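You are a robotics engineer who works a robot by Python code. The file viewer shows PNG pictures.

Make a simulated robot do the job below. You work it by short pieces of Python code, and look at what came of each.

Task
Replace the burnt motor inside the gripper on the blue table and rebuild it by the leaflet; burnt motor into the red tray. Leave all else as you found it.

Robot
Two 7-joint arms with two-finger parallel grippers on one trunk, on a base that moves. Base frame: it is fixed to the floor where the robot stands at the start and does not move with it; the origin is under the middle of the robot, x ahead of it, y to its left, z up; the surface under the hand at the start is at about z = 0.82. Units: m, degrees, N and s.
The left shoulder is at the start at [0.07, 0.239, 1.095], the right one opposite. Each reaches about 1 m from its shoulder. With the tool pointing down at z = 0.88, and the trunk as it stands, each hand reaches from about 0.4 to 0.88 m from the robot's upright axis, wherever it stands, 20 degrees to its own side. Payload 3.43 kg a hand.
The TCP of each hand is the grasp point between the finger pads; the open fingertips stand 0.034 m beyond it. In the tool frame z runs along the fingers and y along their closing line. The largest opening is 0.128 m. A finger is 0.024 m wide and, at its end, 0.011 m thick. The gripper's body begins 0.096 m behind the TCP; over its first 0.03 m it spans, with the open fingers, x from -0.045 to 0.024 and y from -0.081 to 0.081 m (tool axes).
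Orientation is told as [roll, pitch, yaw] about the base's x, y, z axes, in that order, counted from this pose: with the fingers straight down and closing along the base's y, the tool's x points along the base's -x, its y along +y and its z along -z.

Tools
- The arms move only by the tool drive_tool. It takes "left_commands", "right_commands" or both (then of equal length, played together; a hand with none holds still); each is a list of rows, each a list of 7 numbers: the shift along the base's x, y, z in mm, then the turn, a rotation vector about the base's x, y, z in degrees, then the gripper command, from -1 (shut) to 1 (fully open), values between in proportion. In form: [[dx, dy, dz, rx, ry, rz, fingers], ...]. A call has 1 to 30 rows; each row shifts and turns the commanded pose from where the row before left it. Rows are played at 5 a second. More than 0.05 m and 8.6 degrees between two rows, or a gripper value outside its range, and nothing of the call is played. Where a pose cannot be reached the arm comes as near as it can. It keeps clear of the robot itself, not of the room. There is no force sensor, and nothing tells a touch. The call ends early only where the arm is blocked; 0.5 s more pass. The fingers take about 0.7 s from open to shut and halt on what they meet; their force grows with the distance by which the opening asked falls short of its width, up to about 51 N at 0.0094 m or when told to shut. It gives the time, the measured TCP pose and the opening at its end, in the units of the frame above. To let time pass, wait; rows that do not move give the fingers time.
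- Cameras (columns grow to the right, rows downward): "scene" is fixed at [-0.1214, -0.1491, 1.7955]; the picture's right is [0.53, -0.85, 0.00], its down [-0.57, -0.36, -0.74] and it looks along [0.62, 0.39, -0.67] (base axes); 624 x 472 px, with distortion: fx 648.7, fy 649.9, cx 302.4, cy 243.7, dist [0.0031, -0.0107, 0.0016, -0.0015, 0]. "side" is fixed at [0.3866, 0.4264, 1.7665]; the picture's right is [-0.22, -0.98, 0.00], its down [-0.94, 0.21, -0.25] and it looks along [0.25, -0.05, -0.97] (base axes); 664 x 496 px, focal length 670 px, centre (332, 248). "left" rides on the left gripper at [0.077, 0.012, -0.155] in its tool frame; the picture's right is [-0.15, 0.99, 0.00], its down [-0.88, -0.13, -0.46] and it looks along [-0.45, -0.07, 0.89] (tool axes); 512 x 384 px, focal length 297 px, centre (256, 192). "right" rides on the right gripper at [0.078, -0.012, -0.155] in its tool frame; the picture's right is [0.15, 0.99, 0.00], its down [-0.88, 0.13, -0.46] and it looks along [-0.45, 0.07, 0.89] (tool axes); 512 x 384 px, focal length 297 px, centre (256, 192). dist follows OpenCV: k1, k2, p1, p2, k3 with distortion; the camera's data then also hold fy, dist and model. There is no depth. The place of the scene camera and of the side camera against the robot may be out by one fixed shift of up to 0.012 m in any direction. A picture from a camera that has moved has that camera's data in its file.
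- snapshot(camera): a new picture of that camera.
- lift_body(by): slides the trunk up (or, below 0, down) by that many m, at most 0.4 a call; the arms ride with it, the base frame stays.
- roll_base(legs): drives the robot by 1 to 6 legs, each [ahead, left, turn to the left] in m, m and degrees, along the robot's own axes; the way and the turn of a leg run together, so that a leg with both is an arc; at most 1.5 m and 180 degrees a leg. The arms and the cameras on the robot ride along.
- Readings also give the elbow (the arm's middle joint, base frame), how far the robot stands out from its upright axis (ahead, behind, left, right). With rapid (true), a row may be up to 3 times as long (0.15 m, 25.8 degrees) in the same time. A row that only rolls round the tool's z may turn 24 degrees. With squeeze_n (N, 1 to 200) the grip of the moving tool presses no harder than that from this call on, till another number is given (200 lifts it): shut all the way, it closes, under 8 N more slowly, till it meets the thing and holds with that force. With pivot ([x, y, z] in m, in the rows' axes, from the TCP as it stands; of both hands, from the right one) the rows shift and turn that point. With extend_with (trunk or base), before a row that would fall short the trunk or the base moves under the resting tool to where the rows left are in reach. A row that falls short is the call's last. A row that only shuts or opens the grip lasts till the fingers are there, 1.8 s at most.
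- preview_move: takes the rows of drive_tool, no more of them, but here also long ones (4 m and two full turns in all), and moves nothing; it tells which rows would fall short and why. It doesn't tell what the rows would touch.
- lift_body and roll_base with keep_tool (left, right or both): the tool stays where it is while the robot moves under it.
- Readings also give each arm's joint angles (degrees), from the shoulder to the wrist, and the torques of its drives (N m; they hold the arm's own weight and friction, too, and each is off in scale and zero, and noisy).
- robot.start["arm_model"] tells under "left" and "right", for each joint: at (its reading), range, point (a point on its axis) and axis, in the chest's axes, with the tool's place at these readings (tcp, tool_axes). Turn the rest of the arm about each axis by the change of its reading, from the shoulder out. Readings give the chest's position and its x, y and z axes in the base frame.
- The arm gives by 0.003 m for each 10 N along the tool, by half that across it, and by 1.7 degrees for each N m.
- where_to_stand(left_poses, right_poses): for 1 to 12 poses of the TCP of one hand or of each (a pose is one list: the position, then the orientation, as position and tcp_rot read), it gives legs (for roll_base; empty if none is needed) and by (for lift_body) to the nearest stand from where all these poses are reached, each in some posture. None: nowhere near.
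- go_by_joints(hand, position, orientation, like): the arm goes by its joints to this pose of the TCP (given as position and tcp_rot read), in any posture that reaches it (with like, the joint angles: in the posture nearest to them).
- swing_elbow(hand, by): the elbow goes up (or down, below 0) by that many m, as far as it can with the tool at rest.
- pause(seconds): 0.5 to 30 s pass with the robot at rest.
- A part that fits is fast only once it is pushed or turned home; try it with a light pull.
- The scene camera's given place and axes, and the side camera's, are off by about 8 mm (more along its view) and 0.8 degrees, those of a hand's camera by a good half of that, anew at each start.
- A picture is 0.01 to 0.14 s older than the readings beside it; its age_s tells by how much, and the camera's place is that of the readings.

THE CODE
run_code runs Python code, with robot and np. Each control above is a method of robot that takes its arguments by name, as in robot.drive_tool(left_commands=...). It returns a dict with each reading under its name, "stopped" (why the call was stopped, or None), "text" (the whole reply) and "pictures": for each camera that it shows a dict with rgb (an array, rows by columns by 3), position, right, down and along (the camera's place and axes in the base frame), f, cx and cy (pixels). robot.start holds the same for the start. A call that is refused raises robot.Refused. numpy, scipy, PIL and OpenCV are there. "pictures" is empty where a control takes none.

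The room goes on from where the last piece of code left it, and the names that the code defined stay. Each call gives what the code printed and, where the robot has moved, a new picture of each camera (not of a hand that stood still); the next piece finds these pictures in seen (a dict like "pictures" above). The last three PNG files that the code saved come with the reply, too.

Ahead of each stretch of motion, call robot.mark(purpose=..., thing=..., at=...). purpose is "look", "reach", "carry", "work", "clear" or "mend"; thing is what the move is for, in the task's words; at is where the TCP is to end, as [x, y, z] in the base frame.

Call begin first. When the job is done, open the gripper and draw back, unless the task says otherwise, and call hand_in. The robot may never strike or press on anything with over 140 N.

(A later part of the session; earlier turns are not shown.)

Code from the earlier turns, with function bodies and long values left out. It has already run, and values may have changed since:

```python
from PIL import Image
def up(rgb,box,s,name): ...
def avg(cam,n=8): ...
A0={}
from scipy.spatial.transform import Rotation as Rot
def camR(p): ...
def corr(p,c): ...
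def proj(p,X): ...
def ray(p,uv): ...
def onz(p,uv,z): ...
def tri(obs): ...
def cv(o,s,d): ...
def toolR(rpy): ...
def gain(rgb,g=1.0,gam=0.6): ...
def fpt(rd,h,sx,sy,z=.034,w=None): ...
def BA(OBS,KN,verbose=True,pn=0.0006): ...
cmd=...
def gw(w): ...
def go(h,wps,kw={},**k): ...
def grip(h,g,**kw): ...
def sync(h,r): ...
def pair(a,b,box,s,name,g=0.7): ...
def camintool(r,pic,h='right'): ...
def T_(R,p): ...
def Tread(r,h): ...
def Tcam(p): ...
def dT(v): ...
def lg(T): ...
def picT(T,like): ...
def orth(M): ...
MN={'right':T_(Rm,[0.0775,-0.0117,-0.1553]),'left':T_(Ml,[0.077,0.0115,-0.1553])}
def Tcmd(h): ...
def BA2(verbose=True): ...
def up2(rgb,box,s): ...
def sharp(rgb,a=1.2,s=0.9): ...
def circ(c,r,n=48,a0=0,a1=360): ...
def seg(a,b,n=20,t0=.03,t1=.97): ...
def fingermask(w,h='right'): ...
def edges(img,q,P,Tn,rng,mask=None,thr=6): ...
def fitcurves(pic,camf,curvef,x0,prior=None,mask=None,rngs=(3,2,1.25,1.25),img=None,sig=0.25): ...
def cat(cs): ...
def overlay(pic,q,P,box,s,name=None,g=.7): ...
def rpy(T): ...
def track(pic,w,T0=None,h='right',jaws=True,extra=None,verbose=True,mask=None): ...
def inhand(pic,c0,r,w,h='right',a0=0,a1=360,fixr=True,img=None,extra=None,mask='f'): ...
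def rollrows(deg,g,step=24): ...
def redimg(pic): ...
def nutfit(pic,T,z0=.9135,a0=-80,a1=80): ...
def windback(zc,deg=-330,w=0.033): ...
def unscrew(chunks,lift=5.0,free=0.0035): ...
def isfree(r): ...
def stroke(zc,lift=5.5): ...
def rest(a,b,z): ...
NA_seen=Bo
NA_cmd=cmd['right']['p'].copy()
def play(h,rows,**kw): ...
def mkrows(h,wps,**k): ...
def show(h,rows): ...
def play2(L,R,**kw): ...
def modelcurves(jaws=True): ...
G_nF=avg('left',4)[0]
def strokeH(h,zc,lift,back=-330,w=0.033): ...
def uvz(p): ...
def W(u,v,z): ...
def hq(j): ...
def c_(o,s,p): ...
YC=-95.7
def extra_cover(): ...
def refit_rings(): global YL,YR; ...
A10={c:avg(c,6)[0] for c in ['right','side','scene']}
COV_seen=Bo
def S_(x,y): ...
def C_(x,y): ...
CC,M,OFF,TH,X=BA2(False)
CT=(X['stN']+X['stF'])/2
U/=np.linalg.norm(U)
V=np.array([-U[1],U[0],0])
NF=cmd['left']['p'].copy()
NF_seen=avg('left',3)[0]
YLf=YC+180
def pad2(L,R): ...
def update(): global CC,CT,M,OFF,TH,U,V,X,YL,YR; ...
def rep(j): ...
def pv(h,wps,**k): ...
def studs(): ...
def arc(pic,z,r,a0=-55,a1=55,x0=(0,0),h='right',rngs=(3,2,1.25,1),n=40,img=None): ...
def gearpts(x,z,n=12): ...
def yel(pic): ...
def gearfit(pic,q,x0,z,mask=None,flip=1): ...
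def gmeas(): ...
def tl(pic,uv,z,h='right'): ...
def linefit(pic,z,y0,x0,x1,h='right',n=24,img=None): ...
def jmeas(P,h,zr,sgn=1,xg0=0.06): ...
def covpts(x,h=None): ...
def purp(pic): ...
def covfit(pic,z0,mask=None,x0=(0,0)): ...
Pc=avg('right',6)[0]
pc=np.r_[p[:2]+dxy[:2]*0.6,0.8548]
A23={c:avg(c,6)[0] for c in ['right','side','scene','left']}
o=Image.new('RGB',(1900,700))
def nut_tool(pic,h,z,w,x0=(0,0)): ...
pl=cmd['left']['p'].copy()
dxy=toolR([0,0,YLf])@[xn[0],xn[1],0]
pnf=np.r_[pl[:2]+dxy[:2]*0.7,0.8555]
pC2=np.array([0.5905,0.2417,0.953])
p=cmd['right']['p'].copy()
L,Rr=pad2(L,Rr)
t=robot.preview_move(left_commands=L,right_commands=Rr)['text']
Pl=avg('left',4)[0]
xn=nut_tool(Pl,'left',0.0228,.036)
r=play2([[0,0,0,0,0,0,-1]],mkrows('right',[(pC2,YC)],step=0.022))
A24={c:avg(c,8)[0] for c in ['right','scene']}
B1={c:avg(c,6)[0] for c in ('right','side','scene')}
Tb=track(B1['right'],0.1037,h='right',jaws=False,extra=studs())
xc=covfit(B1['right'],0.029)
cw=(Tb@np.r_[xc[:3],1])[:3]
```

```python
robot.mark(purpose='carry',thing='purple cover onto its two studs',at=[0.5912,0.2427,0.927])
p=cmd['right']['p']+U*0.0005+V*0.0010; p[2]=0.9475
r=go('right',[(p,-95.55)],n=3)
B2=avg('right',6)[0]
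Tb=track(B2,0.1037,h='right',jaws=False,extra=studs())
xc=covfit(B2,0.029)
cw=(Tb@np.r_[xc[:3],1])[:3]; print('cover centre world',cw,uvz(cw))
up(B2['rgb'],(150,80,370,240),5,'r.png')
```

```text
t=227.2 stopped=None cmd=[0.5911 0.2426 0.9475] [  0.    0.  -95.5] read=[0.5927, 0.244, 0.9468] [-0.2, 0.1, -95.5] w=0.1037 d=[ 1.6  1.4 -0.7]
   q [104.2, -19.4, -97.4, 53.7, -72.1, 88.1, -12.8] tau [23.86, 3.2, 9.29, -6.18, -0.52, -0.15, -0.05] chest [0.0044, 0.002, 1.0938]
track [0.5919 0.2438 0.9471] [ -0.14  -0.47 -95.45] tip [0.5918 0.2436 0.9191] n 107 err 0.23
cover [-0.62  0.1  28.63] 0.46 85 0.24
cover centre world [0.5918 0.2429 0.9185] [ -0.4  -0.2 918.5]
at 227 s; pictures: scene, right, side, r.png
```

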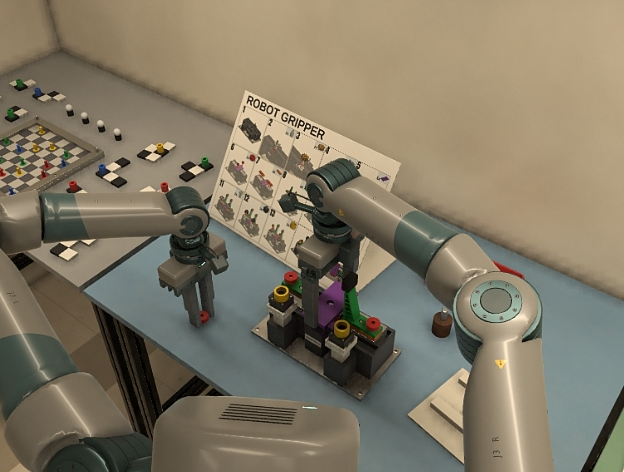

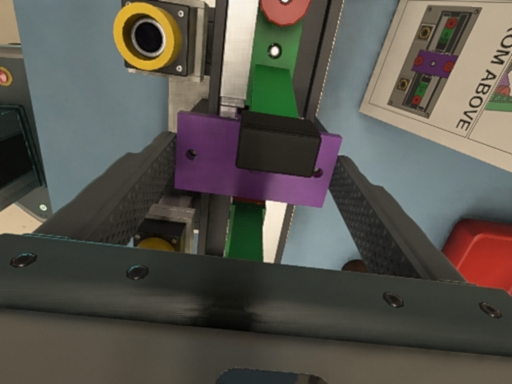

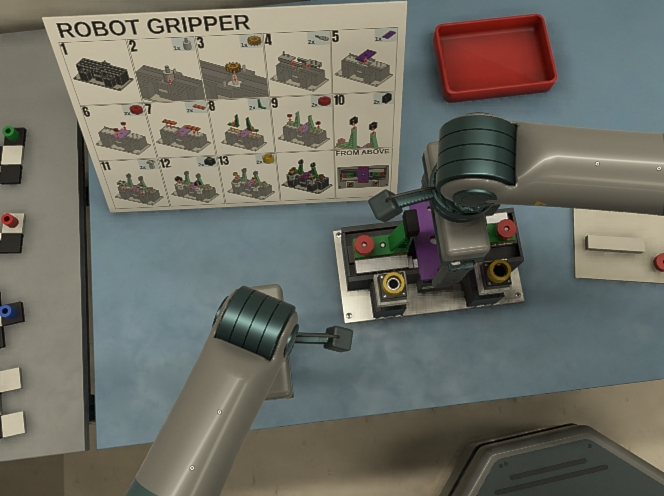

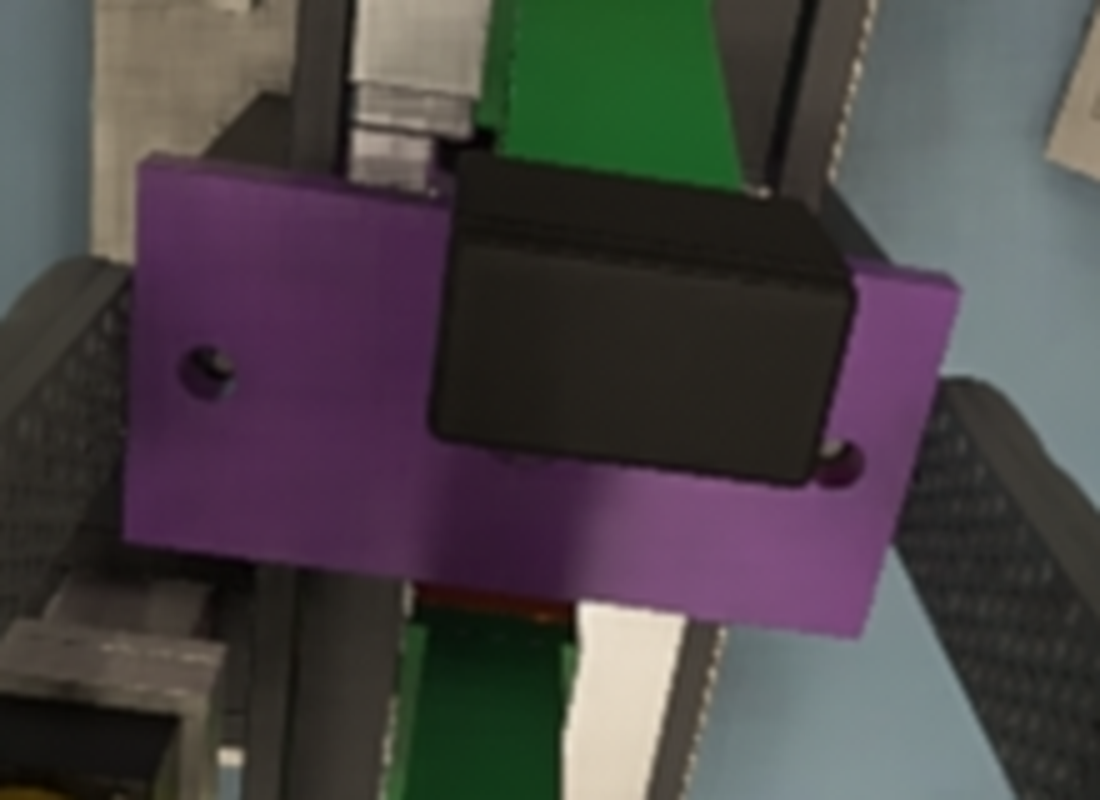

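```python
r=play('right',[[0.05,0.05,-1.5,0,0,0,-1]]*4)
B3=avg('right',4)[0]
Tb=track(B3,0.1037,h='right',jaws=False,extra=studs())
xc=covfit(B3,0.029)
cw=(Tb@np.r_[xc[:3],1])[:3]; print('cover centre world',cw,uvz(cw))
up(B3['rgb'],(150,80,370,240),5,'r.png')
```

```text
t=228.3 stopped=None cmd=[0.5913 0.2428 0.9415] [  0.    0.  -95.5] read=[0.5933, 0.2446, 0.9424] [-0.3, -0.1, -95.4] w=0.1037 d=[2.  1.8 0.9]
   q [103.7, -19.7, -97.6, 53.2, -72.3, 88.0, -13.2] tau [24.89, 2.41, 9.63, -5.42, -0.43, -0.75, -0.03] chest [0.0044, 0.0018, 1.0938]
track [0.5929 0.2444 0.9425] [ -0.25  -0.82 -95.11] tip [0.5927 0.244  0.9145] n 104 err 0.25
cover [-0.63  0.11 28.64] 0.59 77 0.19
cover centre world [0.5928 0.2433 0.9138] [  0.6   0.3 913.8]
at 228 s; pictures: scene, right, side, r.png
```

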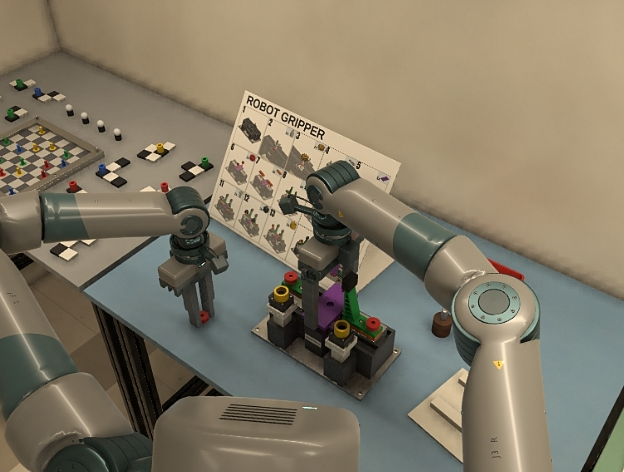

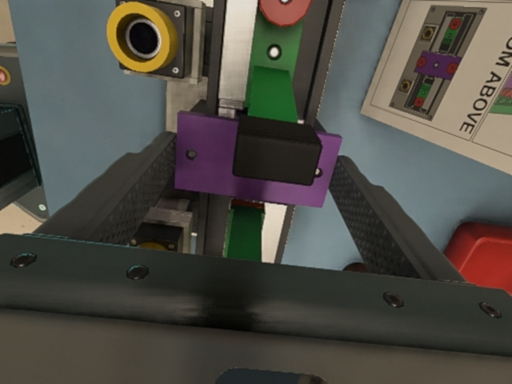

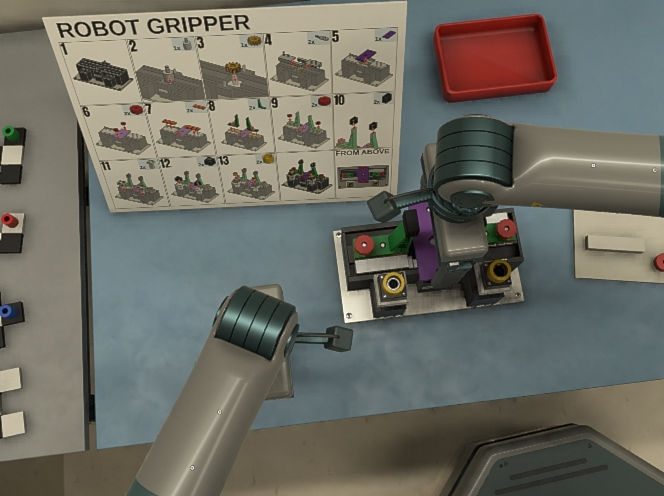

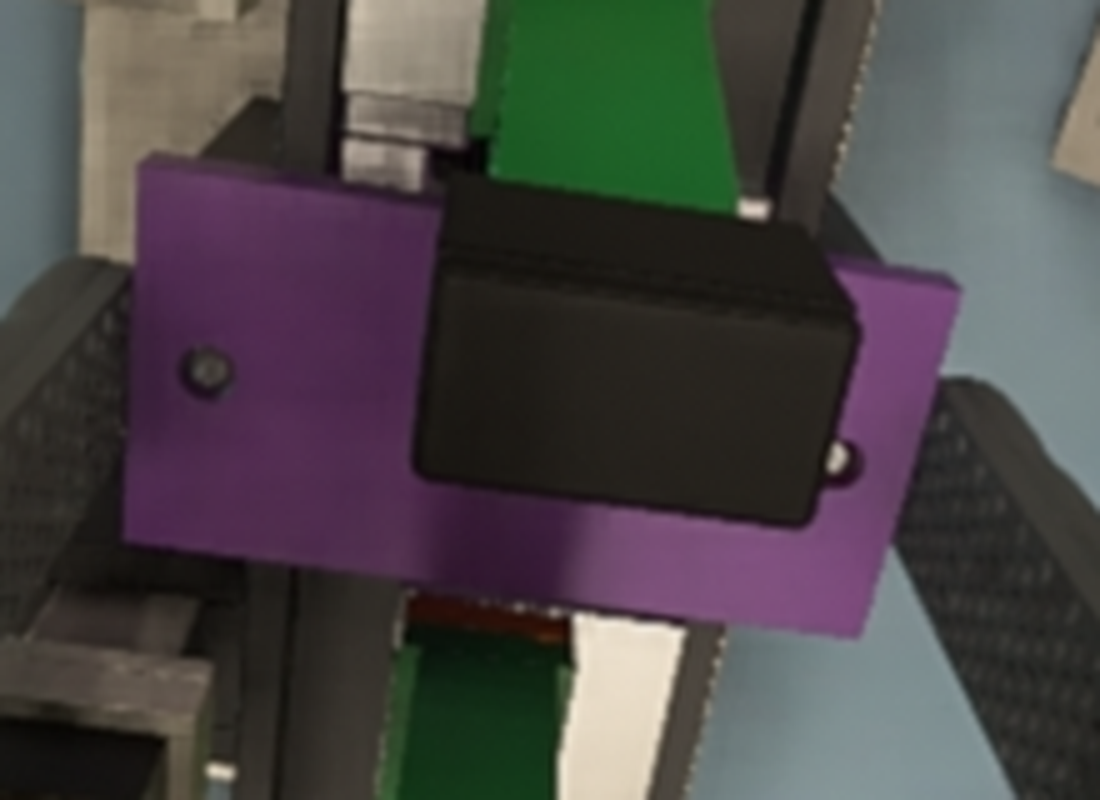

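```python
r=play('right',[[-0.1,-0.05,-3,0,0,0,-1]]*3+[[-0.1,-0.05,-2,0,0,0,-1]]*2+[[0,0,-1.2,0,0,0,-1]]*2)
B4=avg('right',4)[0]
Tb=track(B4,0.1037,h='right',jaws=False,extra=studs())
xc=covfit(B4,0.029)
cw=(Tb@np.r_[xc[:3],1])[:3]; print('cover centre world',cw,uvz(cw))
up(B4['rgb'],(130,60,390,260),4.4,'r.png')
S=avg('scene',4)[0]
pair(A0['scene']['rgb'],S['rgb'],(270,270,390,380),5,'c.png')
```

```text
t=229.8 stopped=None cmd=[0.5908 0.2426 0.9261] [  0.    0.  -95.5] read=[0.5931, 0.2435, 0.9284] [-0.3, 0.0, -95.5] w=0.1037 d=[2.3 0.9 2.3]
   q [103.4, -19.6, -99.8, 54.0, -71.3, 86.0, -13.0] tau [22.56, 1.14, 9.91, -4.93, -0.14, -0.3, 0.2] chest [0.0043, 0.0018, 1.0936]
track [0.5923 0.2438 0.9282] [ -0.03  -0.08 -95.79] tip [0.5923 0.2438 0.9002] n 90 err 0.14
cover [-0.4   0.14 28.37] 0.38 60 0.14
cover centre world [0.5924 0.2433 0.8998] [  0.1   0.3 899.8]
at 230 s; pictures: scene, right, side, r.png, c.png
```

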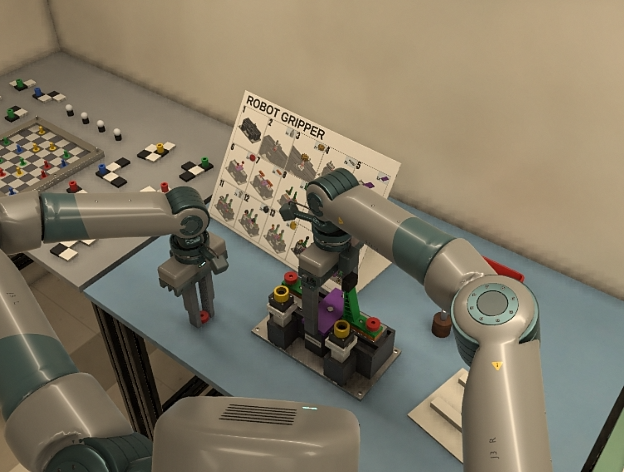

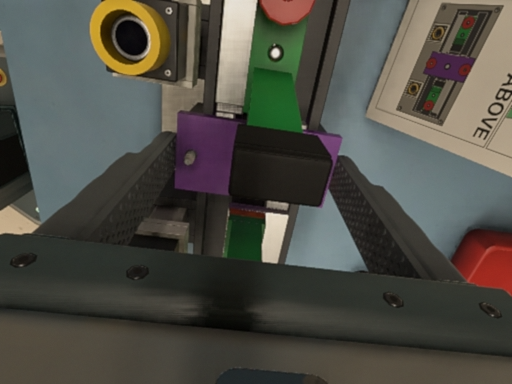

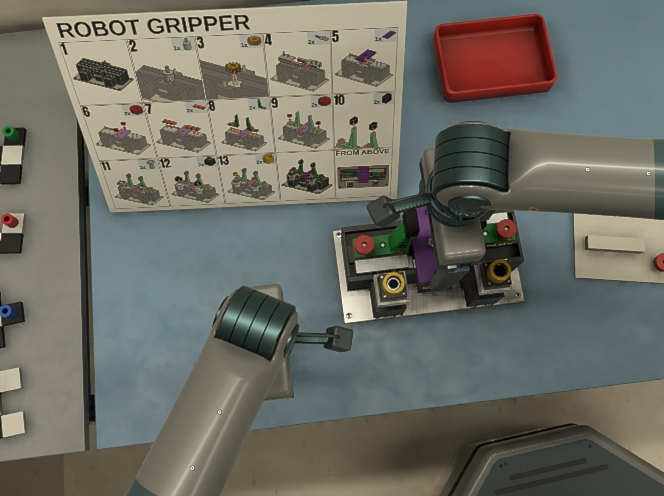

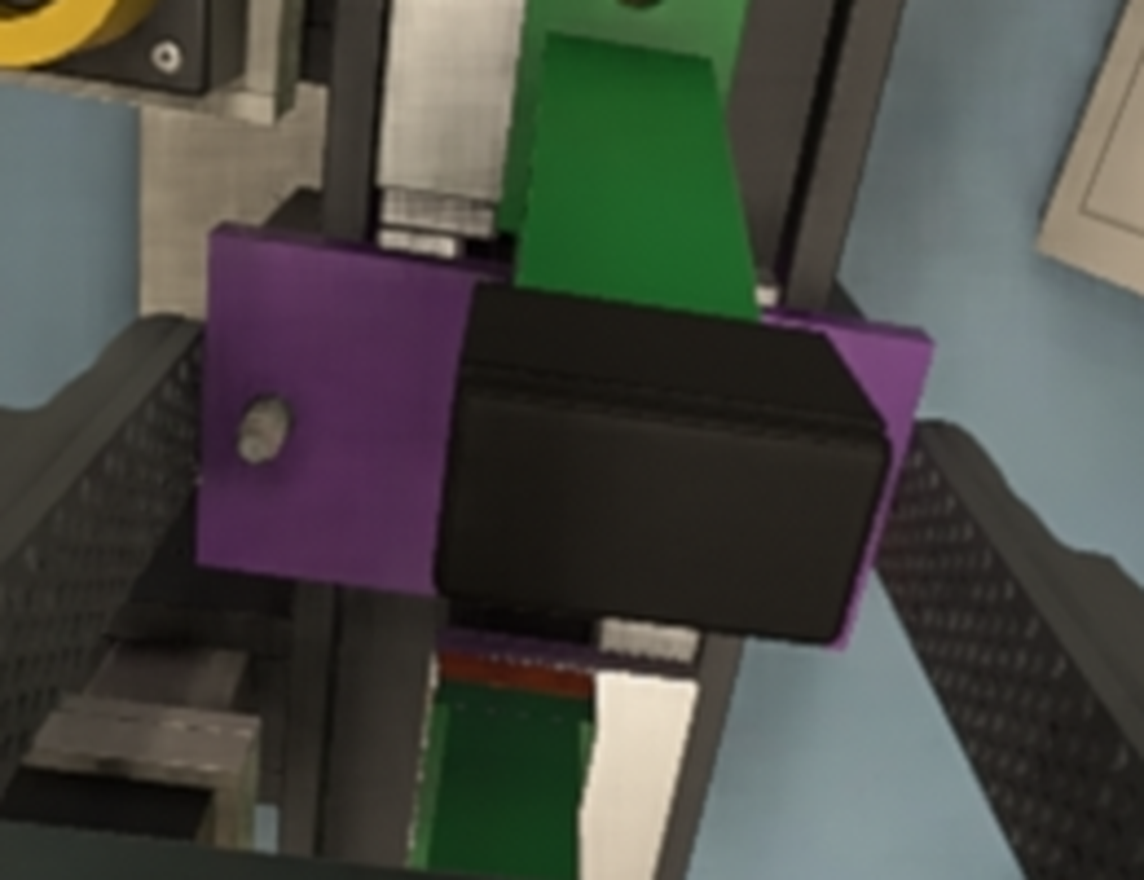

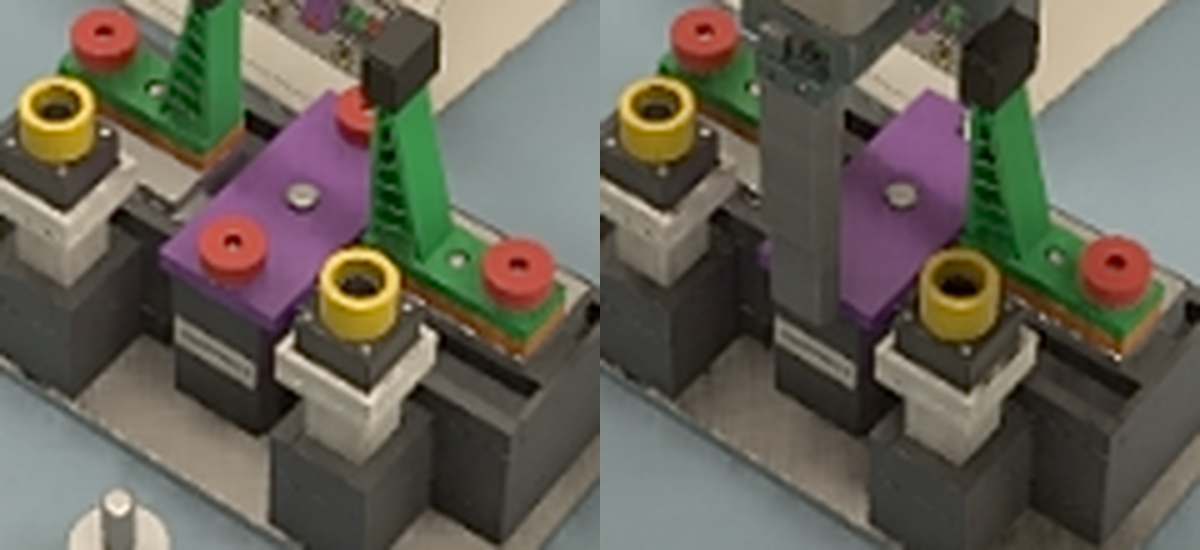

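```python
robot.mark(purpose='work',thing='press purple cover home',at=[0.5908,0.2426,0.926])
r=play('right',[[0,0,-1.2,0,0,0,-1]]*2)
B5=avg('right',4)[0]
Tb=track(B5,0.1037,h='right',jaws=False,extra=studs())
xc=covfit(B5,0.029)
cw=(Tb@np.r_[xc[:3],1])[:3]; print('cover centre world',cw,uvz(cw))
print(NA_cmd)
up(NA_seen['rgb'] if 'rgb' in NA_seen else NA_seen['right']['rgb'],(100,40,420,280),3,'n.png')
```

```text
t=230.6 stopped=None cmd=[0.5908 0.2426 0.9237] [  0.    0.  -95.5] read=[0.593, 0.2436, 0.9284] [-0.3, 0.0, -95.5] w=0.1037 d=[2.2 1.  4.7]
   q [103.3, -19.8, -99.8, 53.6, -71.3, 86.0, -13.2] tau [20.08, 0.98, 8.2, -5.73, -0.55, -0.59, 0.11] chest [0.002, 0.0011, 1.0948]
track [0.5922 0.2438 0.9283] [ -0.03  -0.04 -95.88] tip [0.5921 0.2438 0.9003] n 89 err 0.24
cover [-0.38  0.19 28.43] 0.25 61 0.18
cover centre world [0.5923 0.2434 0.8999] [  0.1   0.3 899.9]
[ 0.5067 -0.0833  0.8559]
at 231 s; pictures: scene, side, n.png
```

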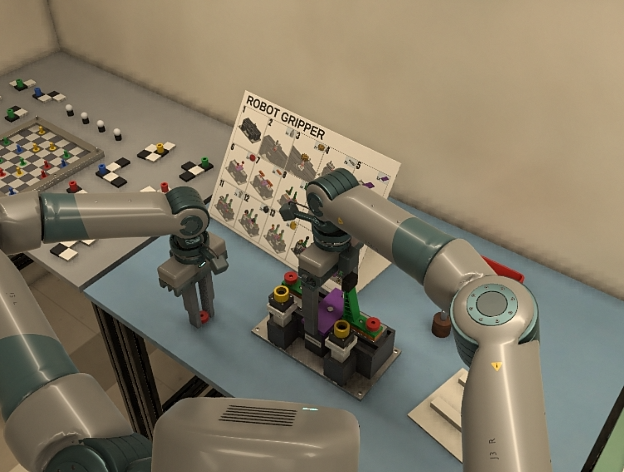

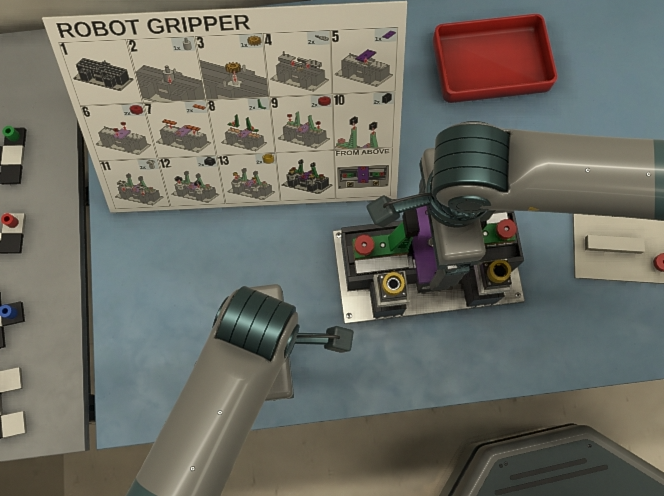

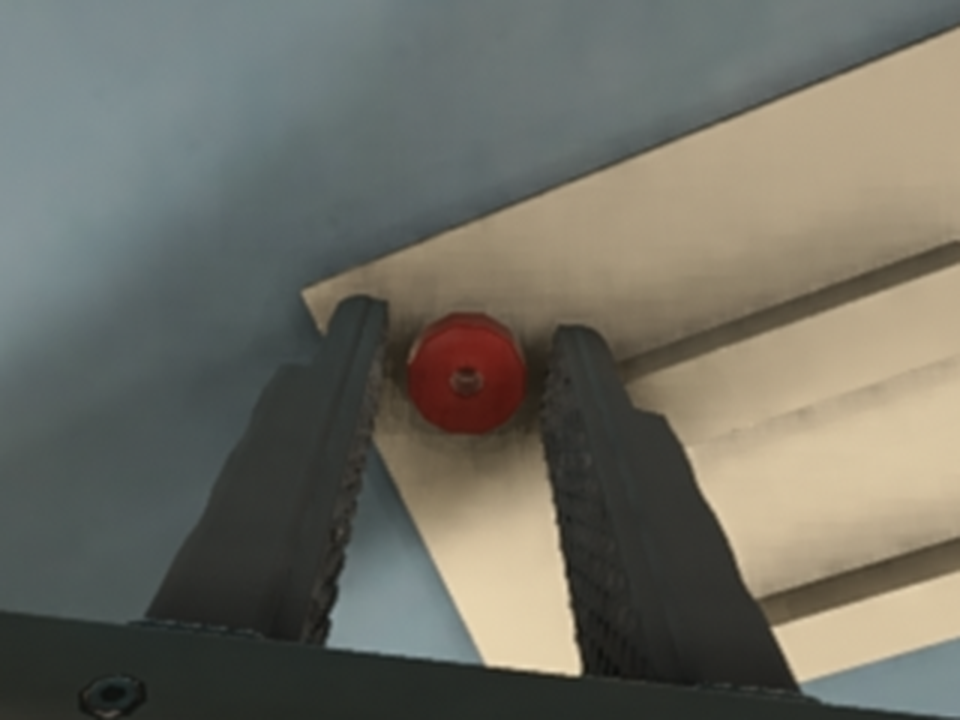

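```python
pic=NA_seen if 'rgb' in NA_seen else NA_seen['right']
Tn=Tcam(pic)@np.linalg.inv(MN['right']); print(Tn[:3,3],rpy(Tn))
xn=nut_tool(pic,'right',0.0235,0.034)
NA_w=(Tn@[xn[0],xn[1],0.0235,1])[:3]; print(NA_w)
q=picT(Tn@M['right'],pic)
for uv in [(100+630/3,40+380/3),(100+958/3,40+262/3),(100+770/3,40+620/3),(100+958/3,40+560/3),(100+302/3,40+292/3)]:
    print(onz(q,uv,0.822))
up(seen['side']['rgb'],(560,180,664,310),7,'s.png')
```

```text
[ 0.5085 -0.0818  0.8588] [  0.0205  -0.0653 -46.3849]
nut in tool [-0.62  0.32] 40 0.12
[ 0.5092 -0.0821  0.8353]
[ 0.5361 -0.0558  0.822 ]
[0.5569 0.0148 0.822 ]
[ 0.616  -0.0644  0.822 ]
[ 0.6289 -0.0175  0.822 ]
[ 0.4745 -0.1007  0.822 ]
at 231 s; pictures: s.png
```

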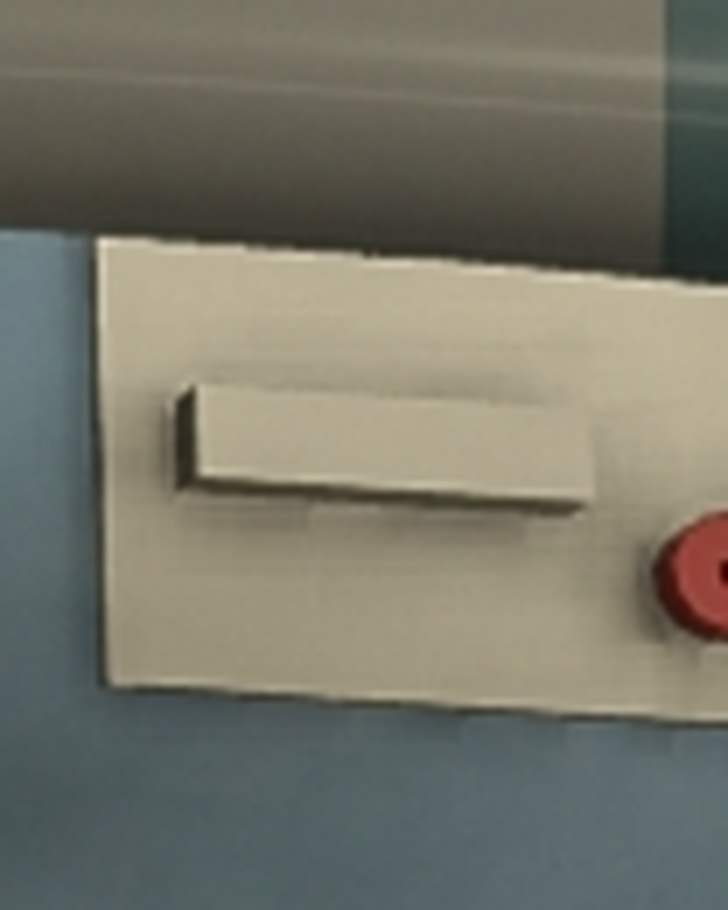

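```python
robot.mark(purpose='clear',thing='purple cover',at=[0.5908,0.2426,1.06])
g=gw(0.116)
rows=[[0,0,3.2,0,0,0,-1],[0,0,0,0,0,0,g],[0,0,12,0,0,0,g],[0,0,35,0,0,0,g],[0,0,45,0,0,0,g],[0,0,41,0,0,0,g]]
r=play('right',rows)
# plan transit
R=mkrows('right',[((0.5908,0.2426,1.078),None),((0.545,0.08,1.078),-35),((0.5072,-0.0836,0.95),38),((0.5072,-0.0836,0.895),43.7)],g=gw(0.04),gfrac=(0.1,0.6),rstep=8.2,blend=0.04)
show('right',R)
print(robot.preview_move(right_commands=R)['text'])
```

```text
t=232.7 stopped=None cmd=[0.5908 0.2426 1.0599] [  0.    0.  -95.5] read=[0.5905, 0.2443, 1.0594] [-0.4, 0.0, -95.3] w=0.1157 d=[-0.3  1.7 -0.5]
   q [113.1, -22.2, -93.3, 43.3, -66.4, 97.2, -18.6] tau [22.86, 4.84, 8.81, -5.87, -0.39, -0.12, 0.19] chest [0.0044, 0.002, 1.0937]
[[  0.589   0.236   1.075 -93.185]
 [  0.583   0.215   1.078 -85.094]
 [  0.577   0.193   1.078 -77.003]
 [  0.571   0.171   1.078 -68.912]
 [  0.565   0.149   1.078 -60.821]
 [  0.558   0.128   1.078 -52.731]
 [  0.552   0.106   1.077 -44.64 ]
 [  0.547   0.085   1.073 -36.549]
 [  0.542   0.066   1.065 -28.458]
 [  0.537   0.047   1.052 -20.367]
 [  0.533   0.029   1.038 -12.277]
 [  0.529   0.011   1.024  -4.186]
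 [  0.525  -0.007   1.01    3.905]
 [  0.521  -0.025   0.996  11.996]
 [  0.516  -0.043   0.981  20.086]
 [  0.512  -0.061   0.967  28.177]
 [  0.509  -0.078   0.946  36.268]
 [  0.507  -0.084   0.909  42.268]
 [  0.507  -0.084   0.895  43.7  ]]
every row is in reach
at 233 s; pictures: scene, right, side
```

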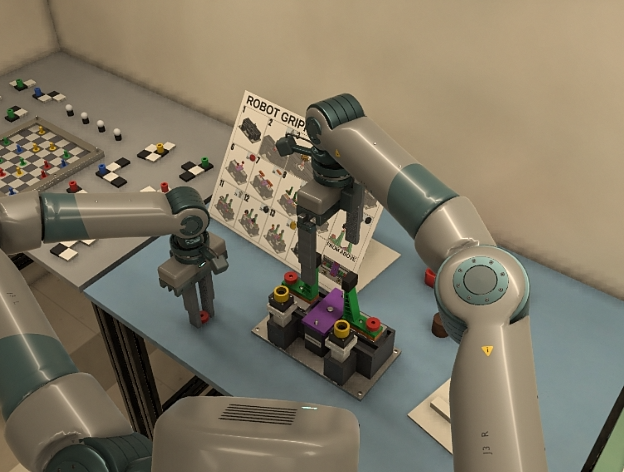

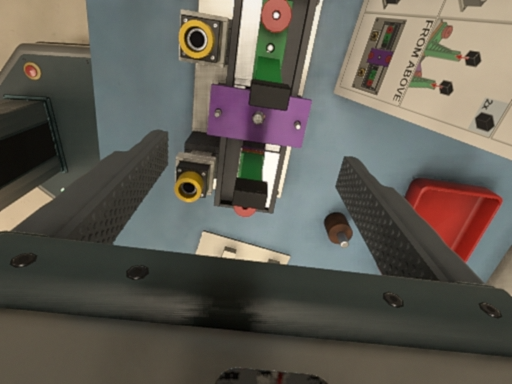

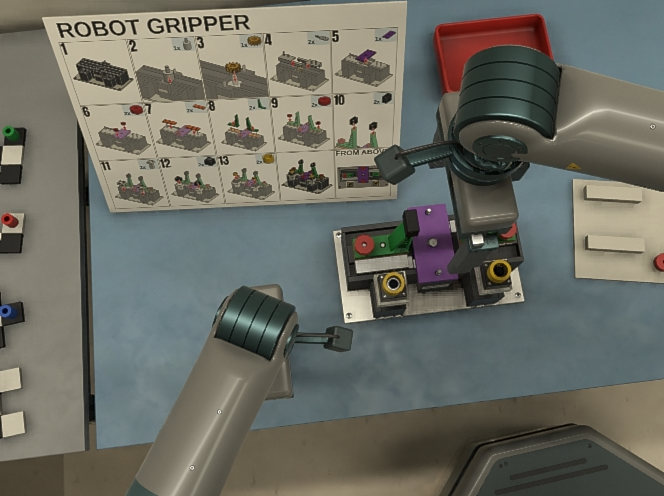

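```python
robot.mark(purpose='reach',thing='near red cover nut',at=[0.5072,-0.0836,0.859])
r=play('right',R)
B6=avg('right',5)[0]
Tn=Tcam(B6)@np.linalg.inv(MN['right']); print(Tn[:3,3],rpy(Tn))
zt=Tn[2,3]-0.8353
xn=nut_tool(B6,'right',zt,0.04)
print(zt,(Tn@[xn[0],xn[1],zt,1])[:3])
q=picT(M['right'],B6)
overlay(B6,q,circ([xn[0],xn[1],zt],.0123,40)[0] if isinstance(circ([0,0,0],.01,4),tuple) else circ([xn[0],xn[1],zt],.0123,40),(160,60,360,220),5,'r.png')
```

```text
t=237.2 stopped=None cmd=[ 0.5072 -0.0836  0.895 ] [ 0.   0.  43.7] read=[0.5099, -0.0828, 0.8959] [-0.2, 0.0, 43.7] w=0.0398 d=[2.7 0.8 0.9]
   q [91.8, 28.4, -85.6, 116.5, -86.4, 94.1, -135.7] tau [22.14, -2.32, 10.79, -3.29, -0.4, -0.01, 0.03] chest [0.0036, 0.0003, 1.092]
[ 0.5083 -0.0833  0.8965] [-0.1839  0.2042 43.8036]
nut in tool [-2.39  1.5 ] 40 0.11
0.061188049041209225 [ 0.5089 -0.0808  0.8353]
at 237 s; pictures: scene, right, side, r.png
```

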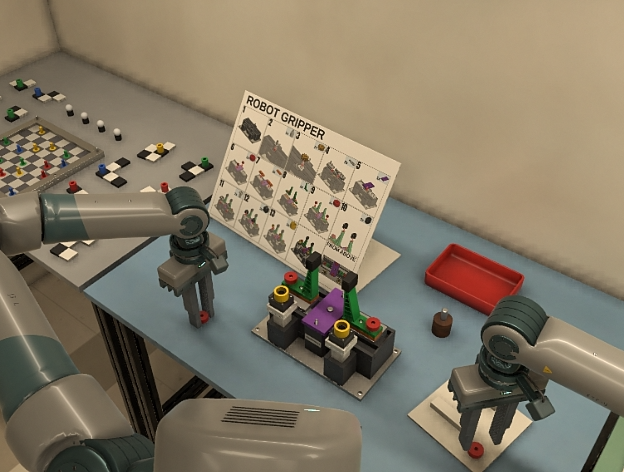

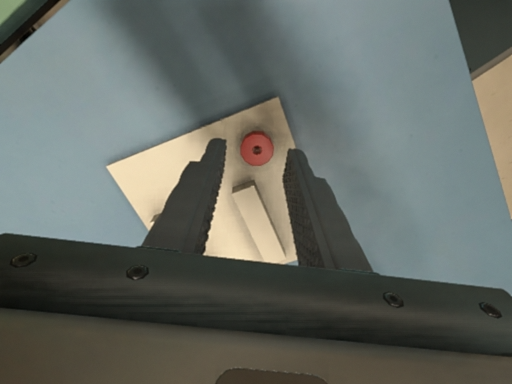

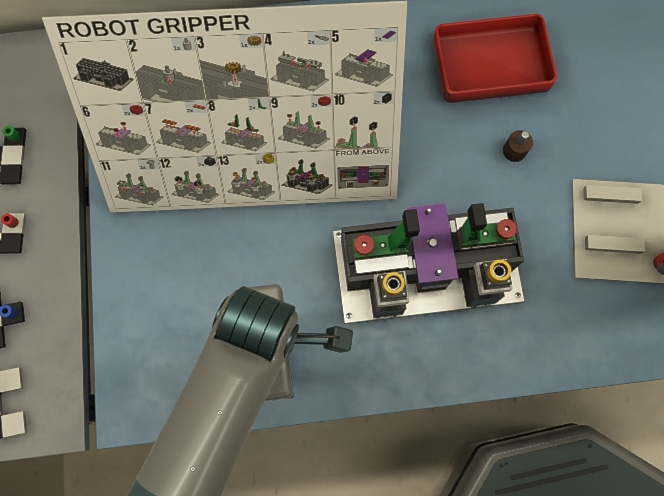

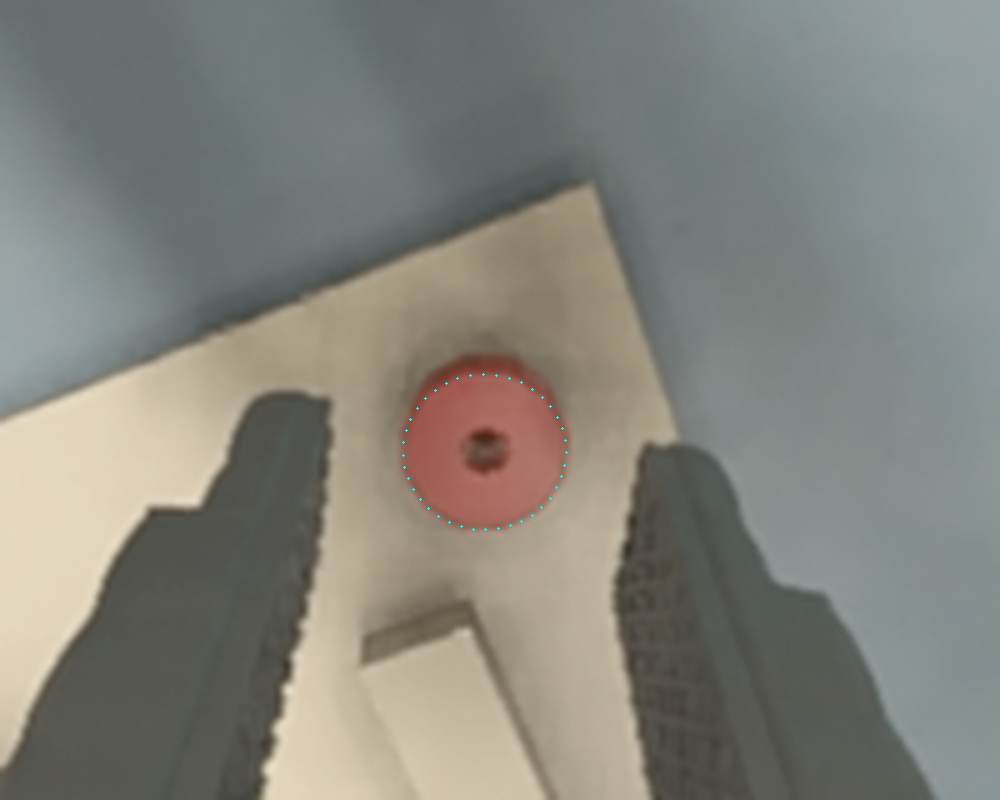

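```python
r=go('right',[((0.5077,-0.0814,0.875),None),((0.5077,-0.0814,0.8595),None)],n=4,g=gw(0.034))
B7=avg('right',5)[0]
Tn=Tcam(B7)@np.linalg.inv(MN['right']); print(Tn[:3,3],rpy(Tn))
zt=Tn[2,3]-0.8353
xn=nut_tool(B7,'right',zt,0.034); print(zt)
up(B7['rgb'],(180,90,340,230),6,'r.png')
```

```text
t=238.5 stopped=None cmd=[ 0.5077 -0.0814  0.8595] [ 0.   0.  43.7] read=[0.5095, -0.0791, 0.8588] [-0.1, 0.0, 43.8] w=0.0336 d=[ 1.8  2.3 -0.7]
   q [89.5, 28.1, -88.3, 116.5, -90.1, 91.4, -135.7] tau [22.63, -0.67, 11.24, -3.24, -0.6, -0.18, -0.06] chest [0.0045, -0.0006, 1.0913]
[ 0.509  -0.0803  0.8615] [-0.0959 -0.0718 43.8113]
nut in tool [0.86 0.29] 40 0.12
0.026177857305642593
at 239 s; pictures: scene, right, side, r.png
```

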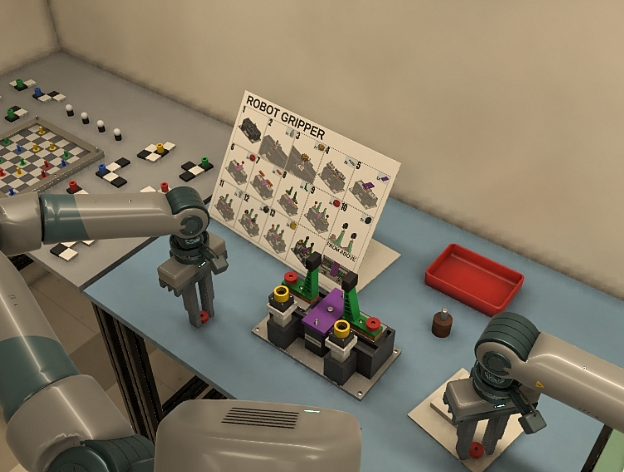

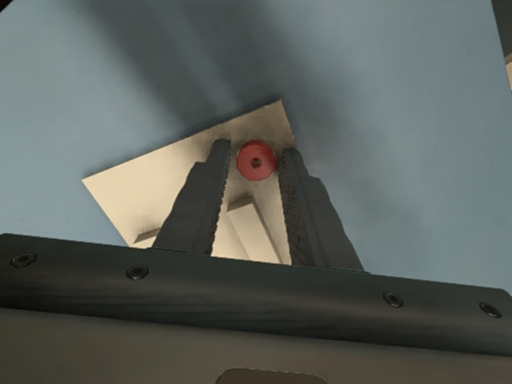

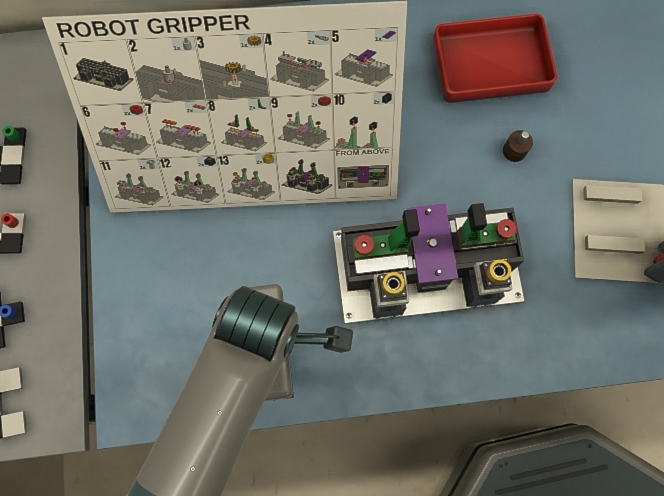

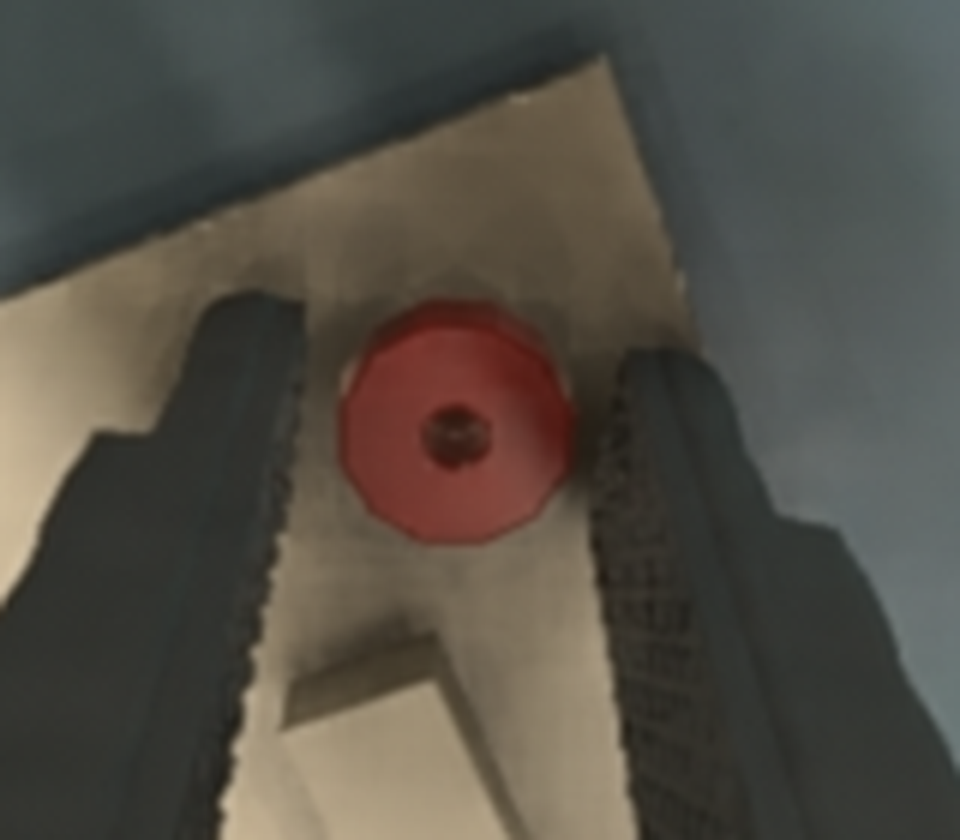

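```python
r=play('right',[[-0.9,-0.7,0,0,0,0,gw(0.031)],[0,0,0,0,0,0,-1]])
B8=avg('right',5)[0]
for z in (0.0235,0.025,0.026): nut_tool(B8,'right',z,0.0238)
up(B8['rgb'],(180,90,340,230),6,'r.png')
L=mkrows('left',[((0.499,0.4788,0.95),None),((0.53,0.41,1.08),92),((0.6337,0.2393,1.08),112),((0.6337,0.2393,0.975),118)],blend=0.03)
show('left',L); print(robot.preview_move(left_commands=L)['text'])
```

```text
t=239.2 stopped=None cmd=[ 0.5068 -0.0821  0.8595] [ 0.   0.  43.7] read=[0.5094, -0.0802, 0.8597] [-0.1, 0.1, 43.8] w=0.0227 d=[2.6 1.9 0.2]
   q [89.5, 28.2, -88.3, 116.8, -90.0, 91.5, -135.5] tau [22.75, -1.5, 11.65, -2.78, -0.5, -0.18, 0.02] chest [0.0045, -0.0006, 1.0913]
nut in tool [ 2. -0.] 25 0.12
nut in tool [1.29 0.08] 25 0.12
nut in tool [0.83 0.13] 26 0.12
[[  0.499   0.479   0.877  84.3  ]
 [  0.499   0.479   0.915  84.3  ]
 [  0.501   0.474   0.953  84.794]
 [  0.508   0.459   0.987  86.483]
 [  0.516   0.442   1.02   88.441]
 [  0.524   0.424   1.053  90.4  ]
 [  0.537   0.399   1.077  93.26 ]
 [  0.556   0.367   1.08   97.064]
 [  0.576   0.334   1.08  100.892]
 [  0.596   0.301   1.08  104.721]
 [  0.616   0.269   1.08  108.549]
 [  0.632   0.241   1.065 112.632]
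 [  0.634   0.239   1.027 115.051]
 [  0.634   0.239   0.988 117.235]
 [  0.634   0.239   0.975 118.   ]]
every row is in reach
at 239 s; pictures: scene, right, side, r.png
```

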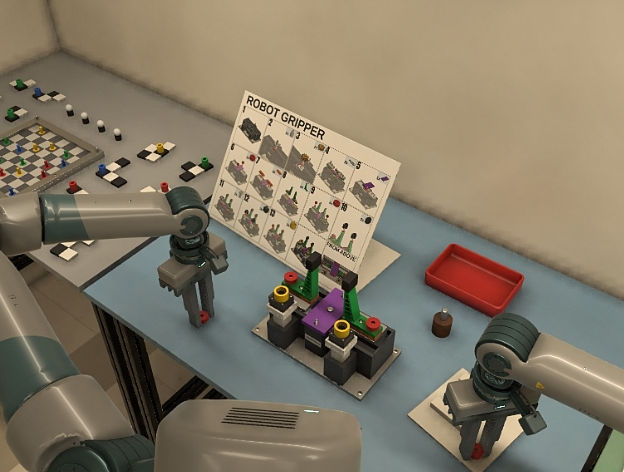

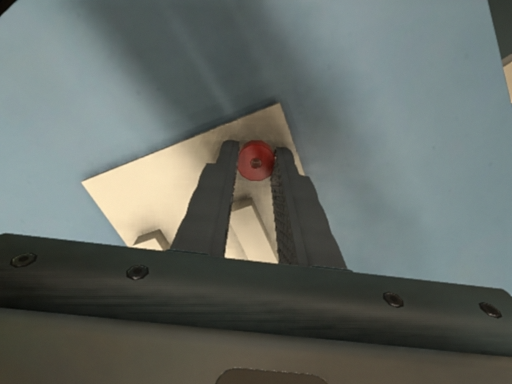

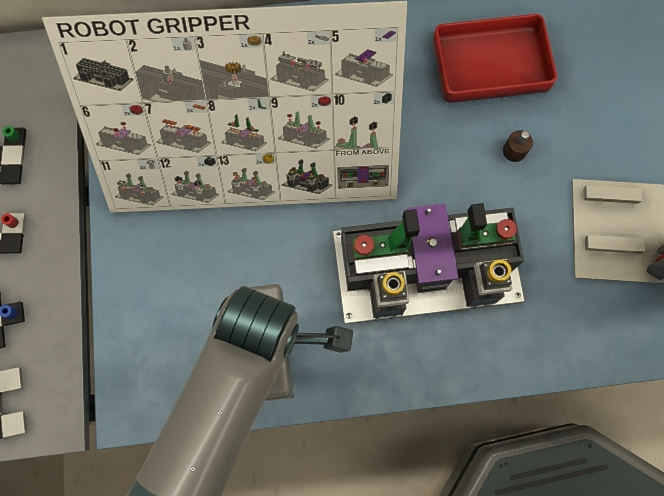

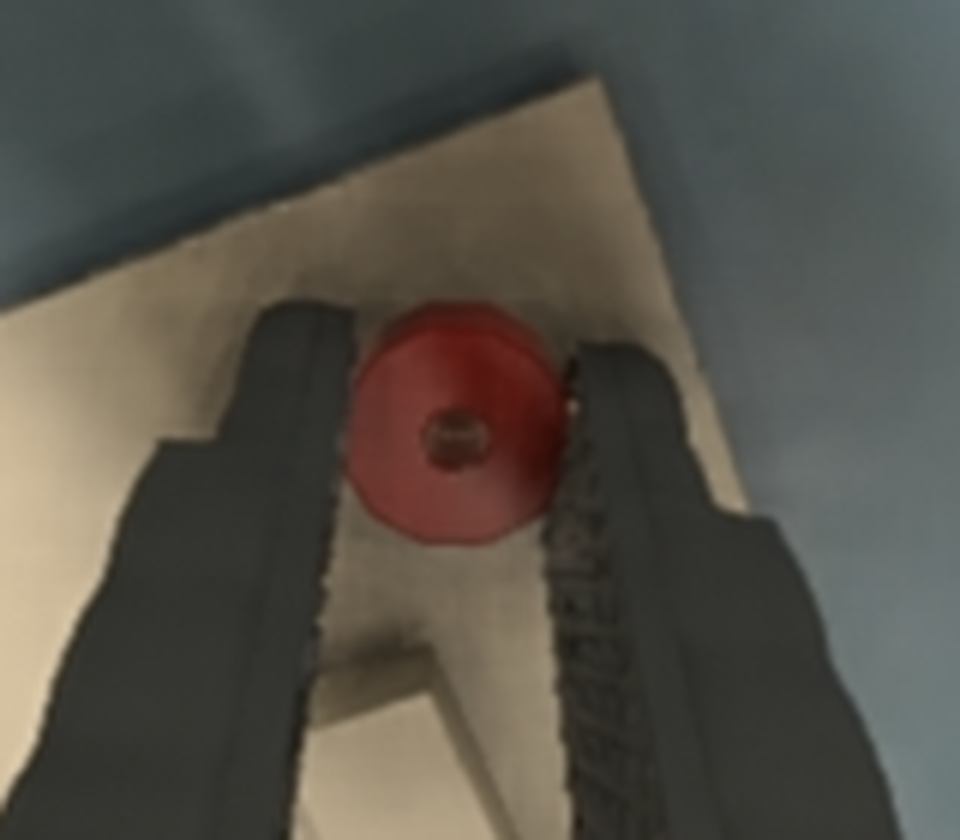

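```python
robot.mark(purpose='carry',thing='far red cover nut to its stud',at=[0.6337,0.2393,0.941])
r=play('left',L)
C1=avg('left',6)[0]
Tl=track(C1,0.0238,h='left',jaws=False,extra=cat([extra_cover(),circ(X['stN'],.0022,10)]))
for z in (0.0235,0.0245): xl=nut_tool(C1,'left',z,0.0238)
xl=nut_tool(C1,'left',0.0235,0.0238)
nw=(Tl@[xl[0],xl[1],0.0235,1])[:3]; print('nut top world',nw,uvz(nw),'stF',uvz(X['stF']))
up(C1['rgb'],(130,40,390,260),4.4,'r.png')
```

```text
t=242.7 stopped=None cmd=[0.6337 0.2393 0.975 ] [  0.   0. 118.] read=[0.6322, 0.2383, 0.9778] [0.1, 0.1, 118.1] w=0.0238 d=[-1.5 -1.   2.8]
   q [-53.6, 145.8, 51.2, 95.0, 119.1, -73.3, 164.4] tau [32.46, 5.49, 7.53, -2.85, 0.22, -0.32, -0.01] chest [0.0062, -0.0004, 1.0943]
track [0.6317 0.2387 0.9755] [  0.44  -0.07 117.84] tip [0.6315 0.2386 0.9475] n 129 err 0.12
nut in tool [-0.52 -0.24] 24 0.24
nut in tool [-1.01 -0.3 ] 24 0.24
nut in tool [-0.52 -0.24] 24 0.24
nut top world [0.6315 0.2392 0.952 ] [ 39.5   0.2 952. ] stF [ 41.7   0.  910.3]
at 243 s; pictures: scene, left, side, r.png
```

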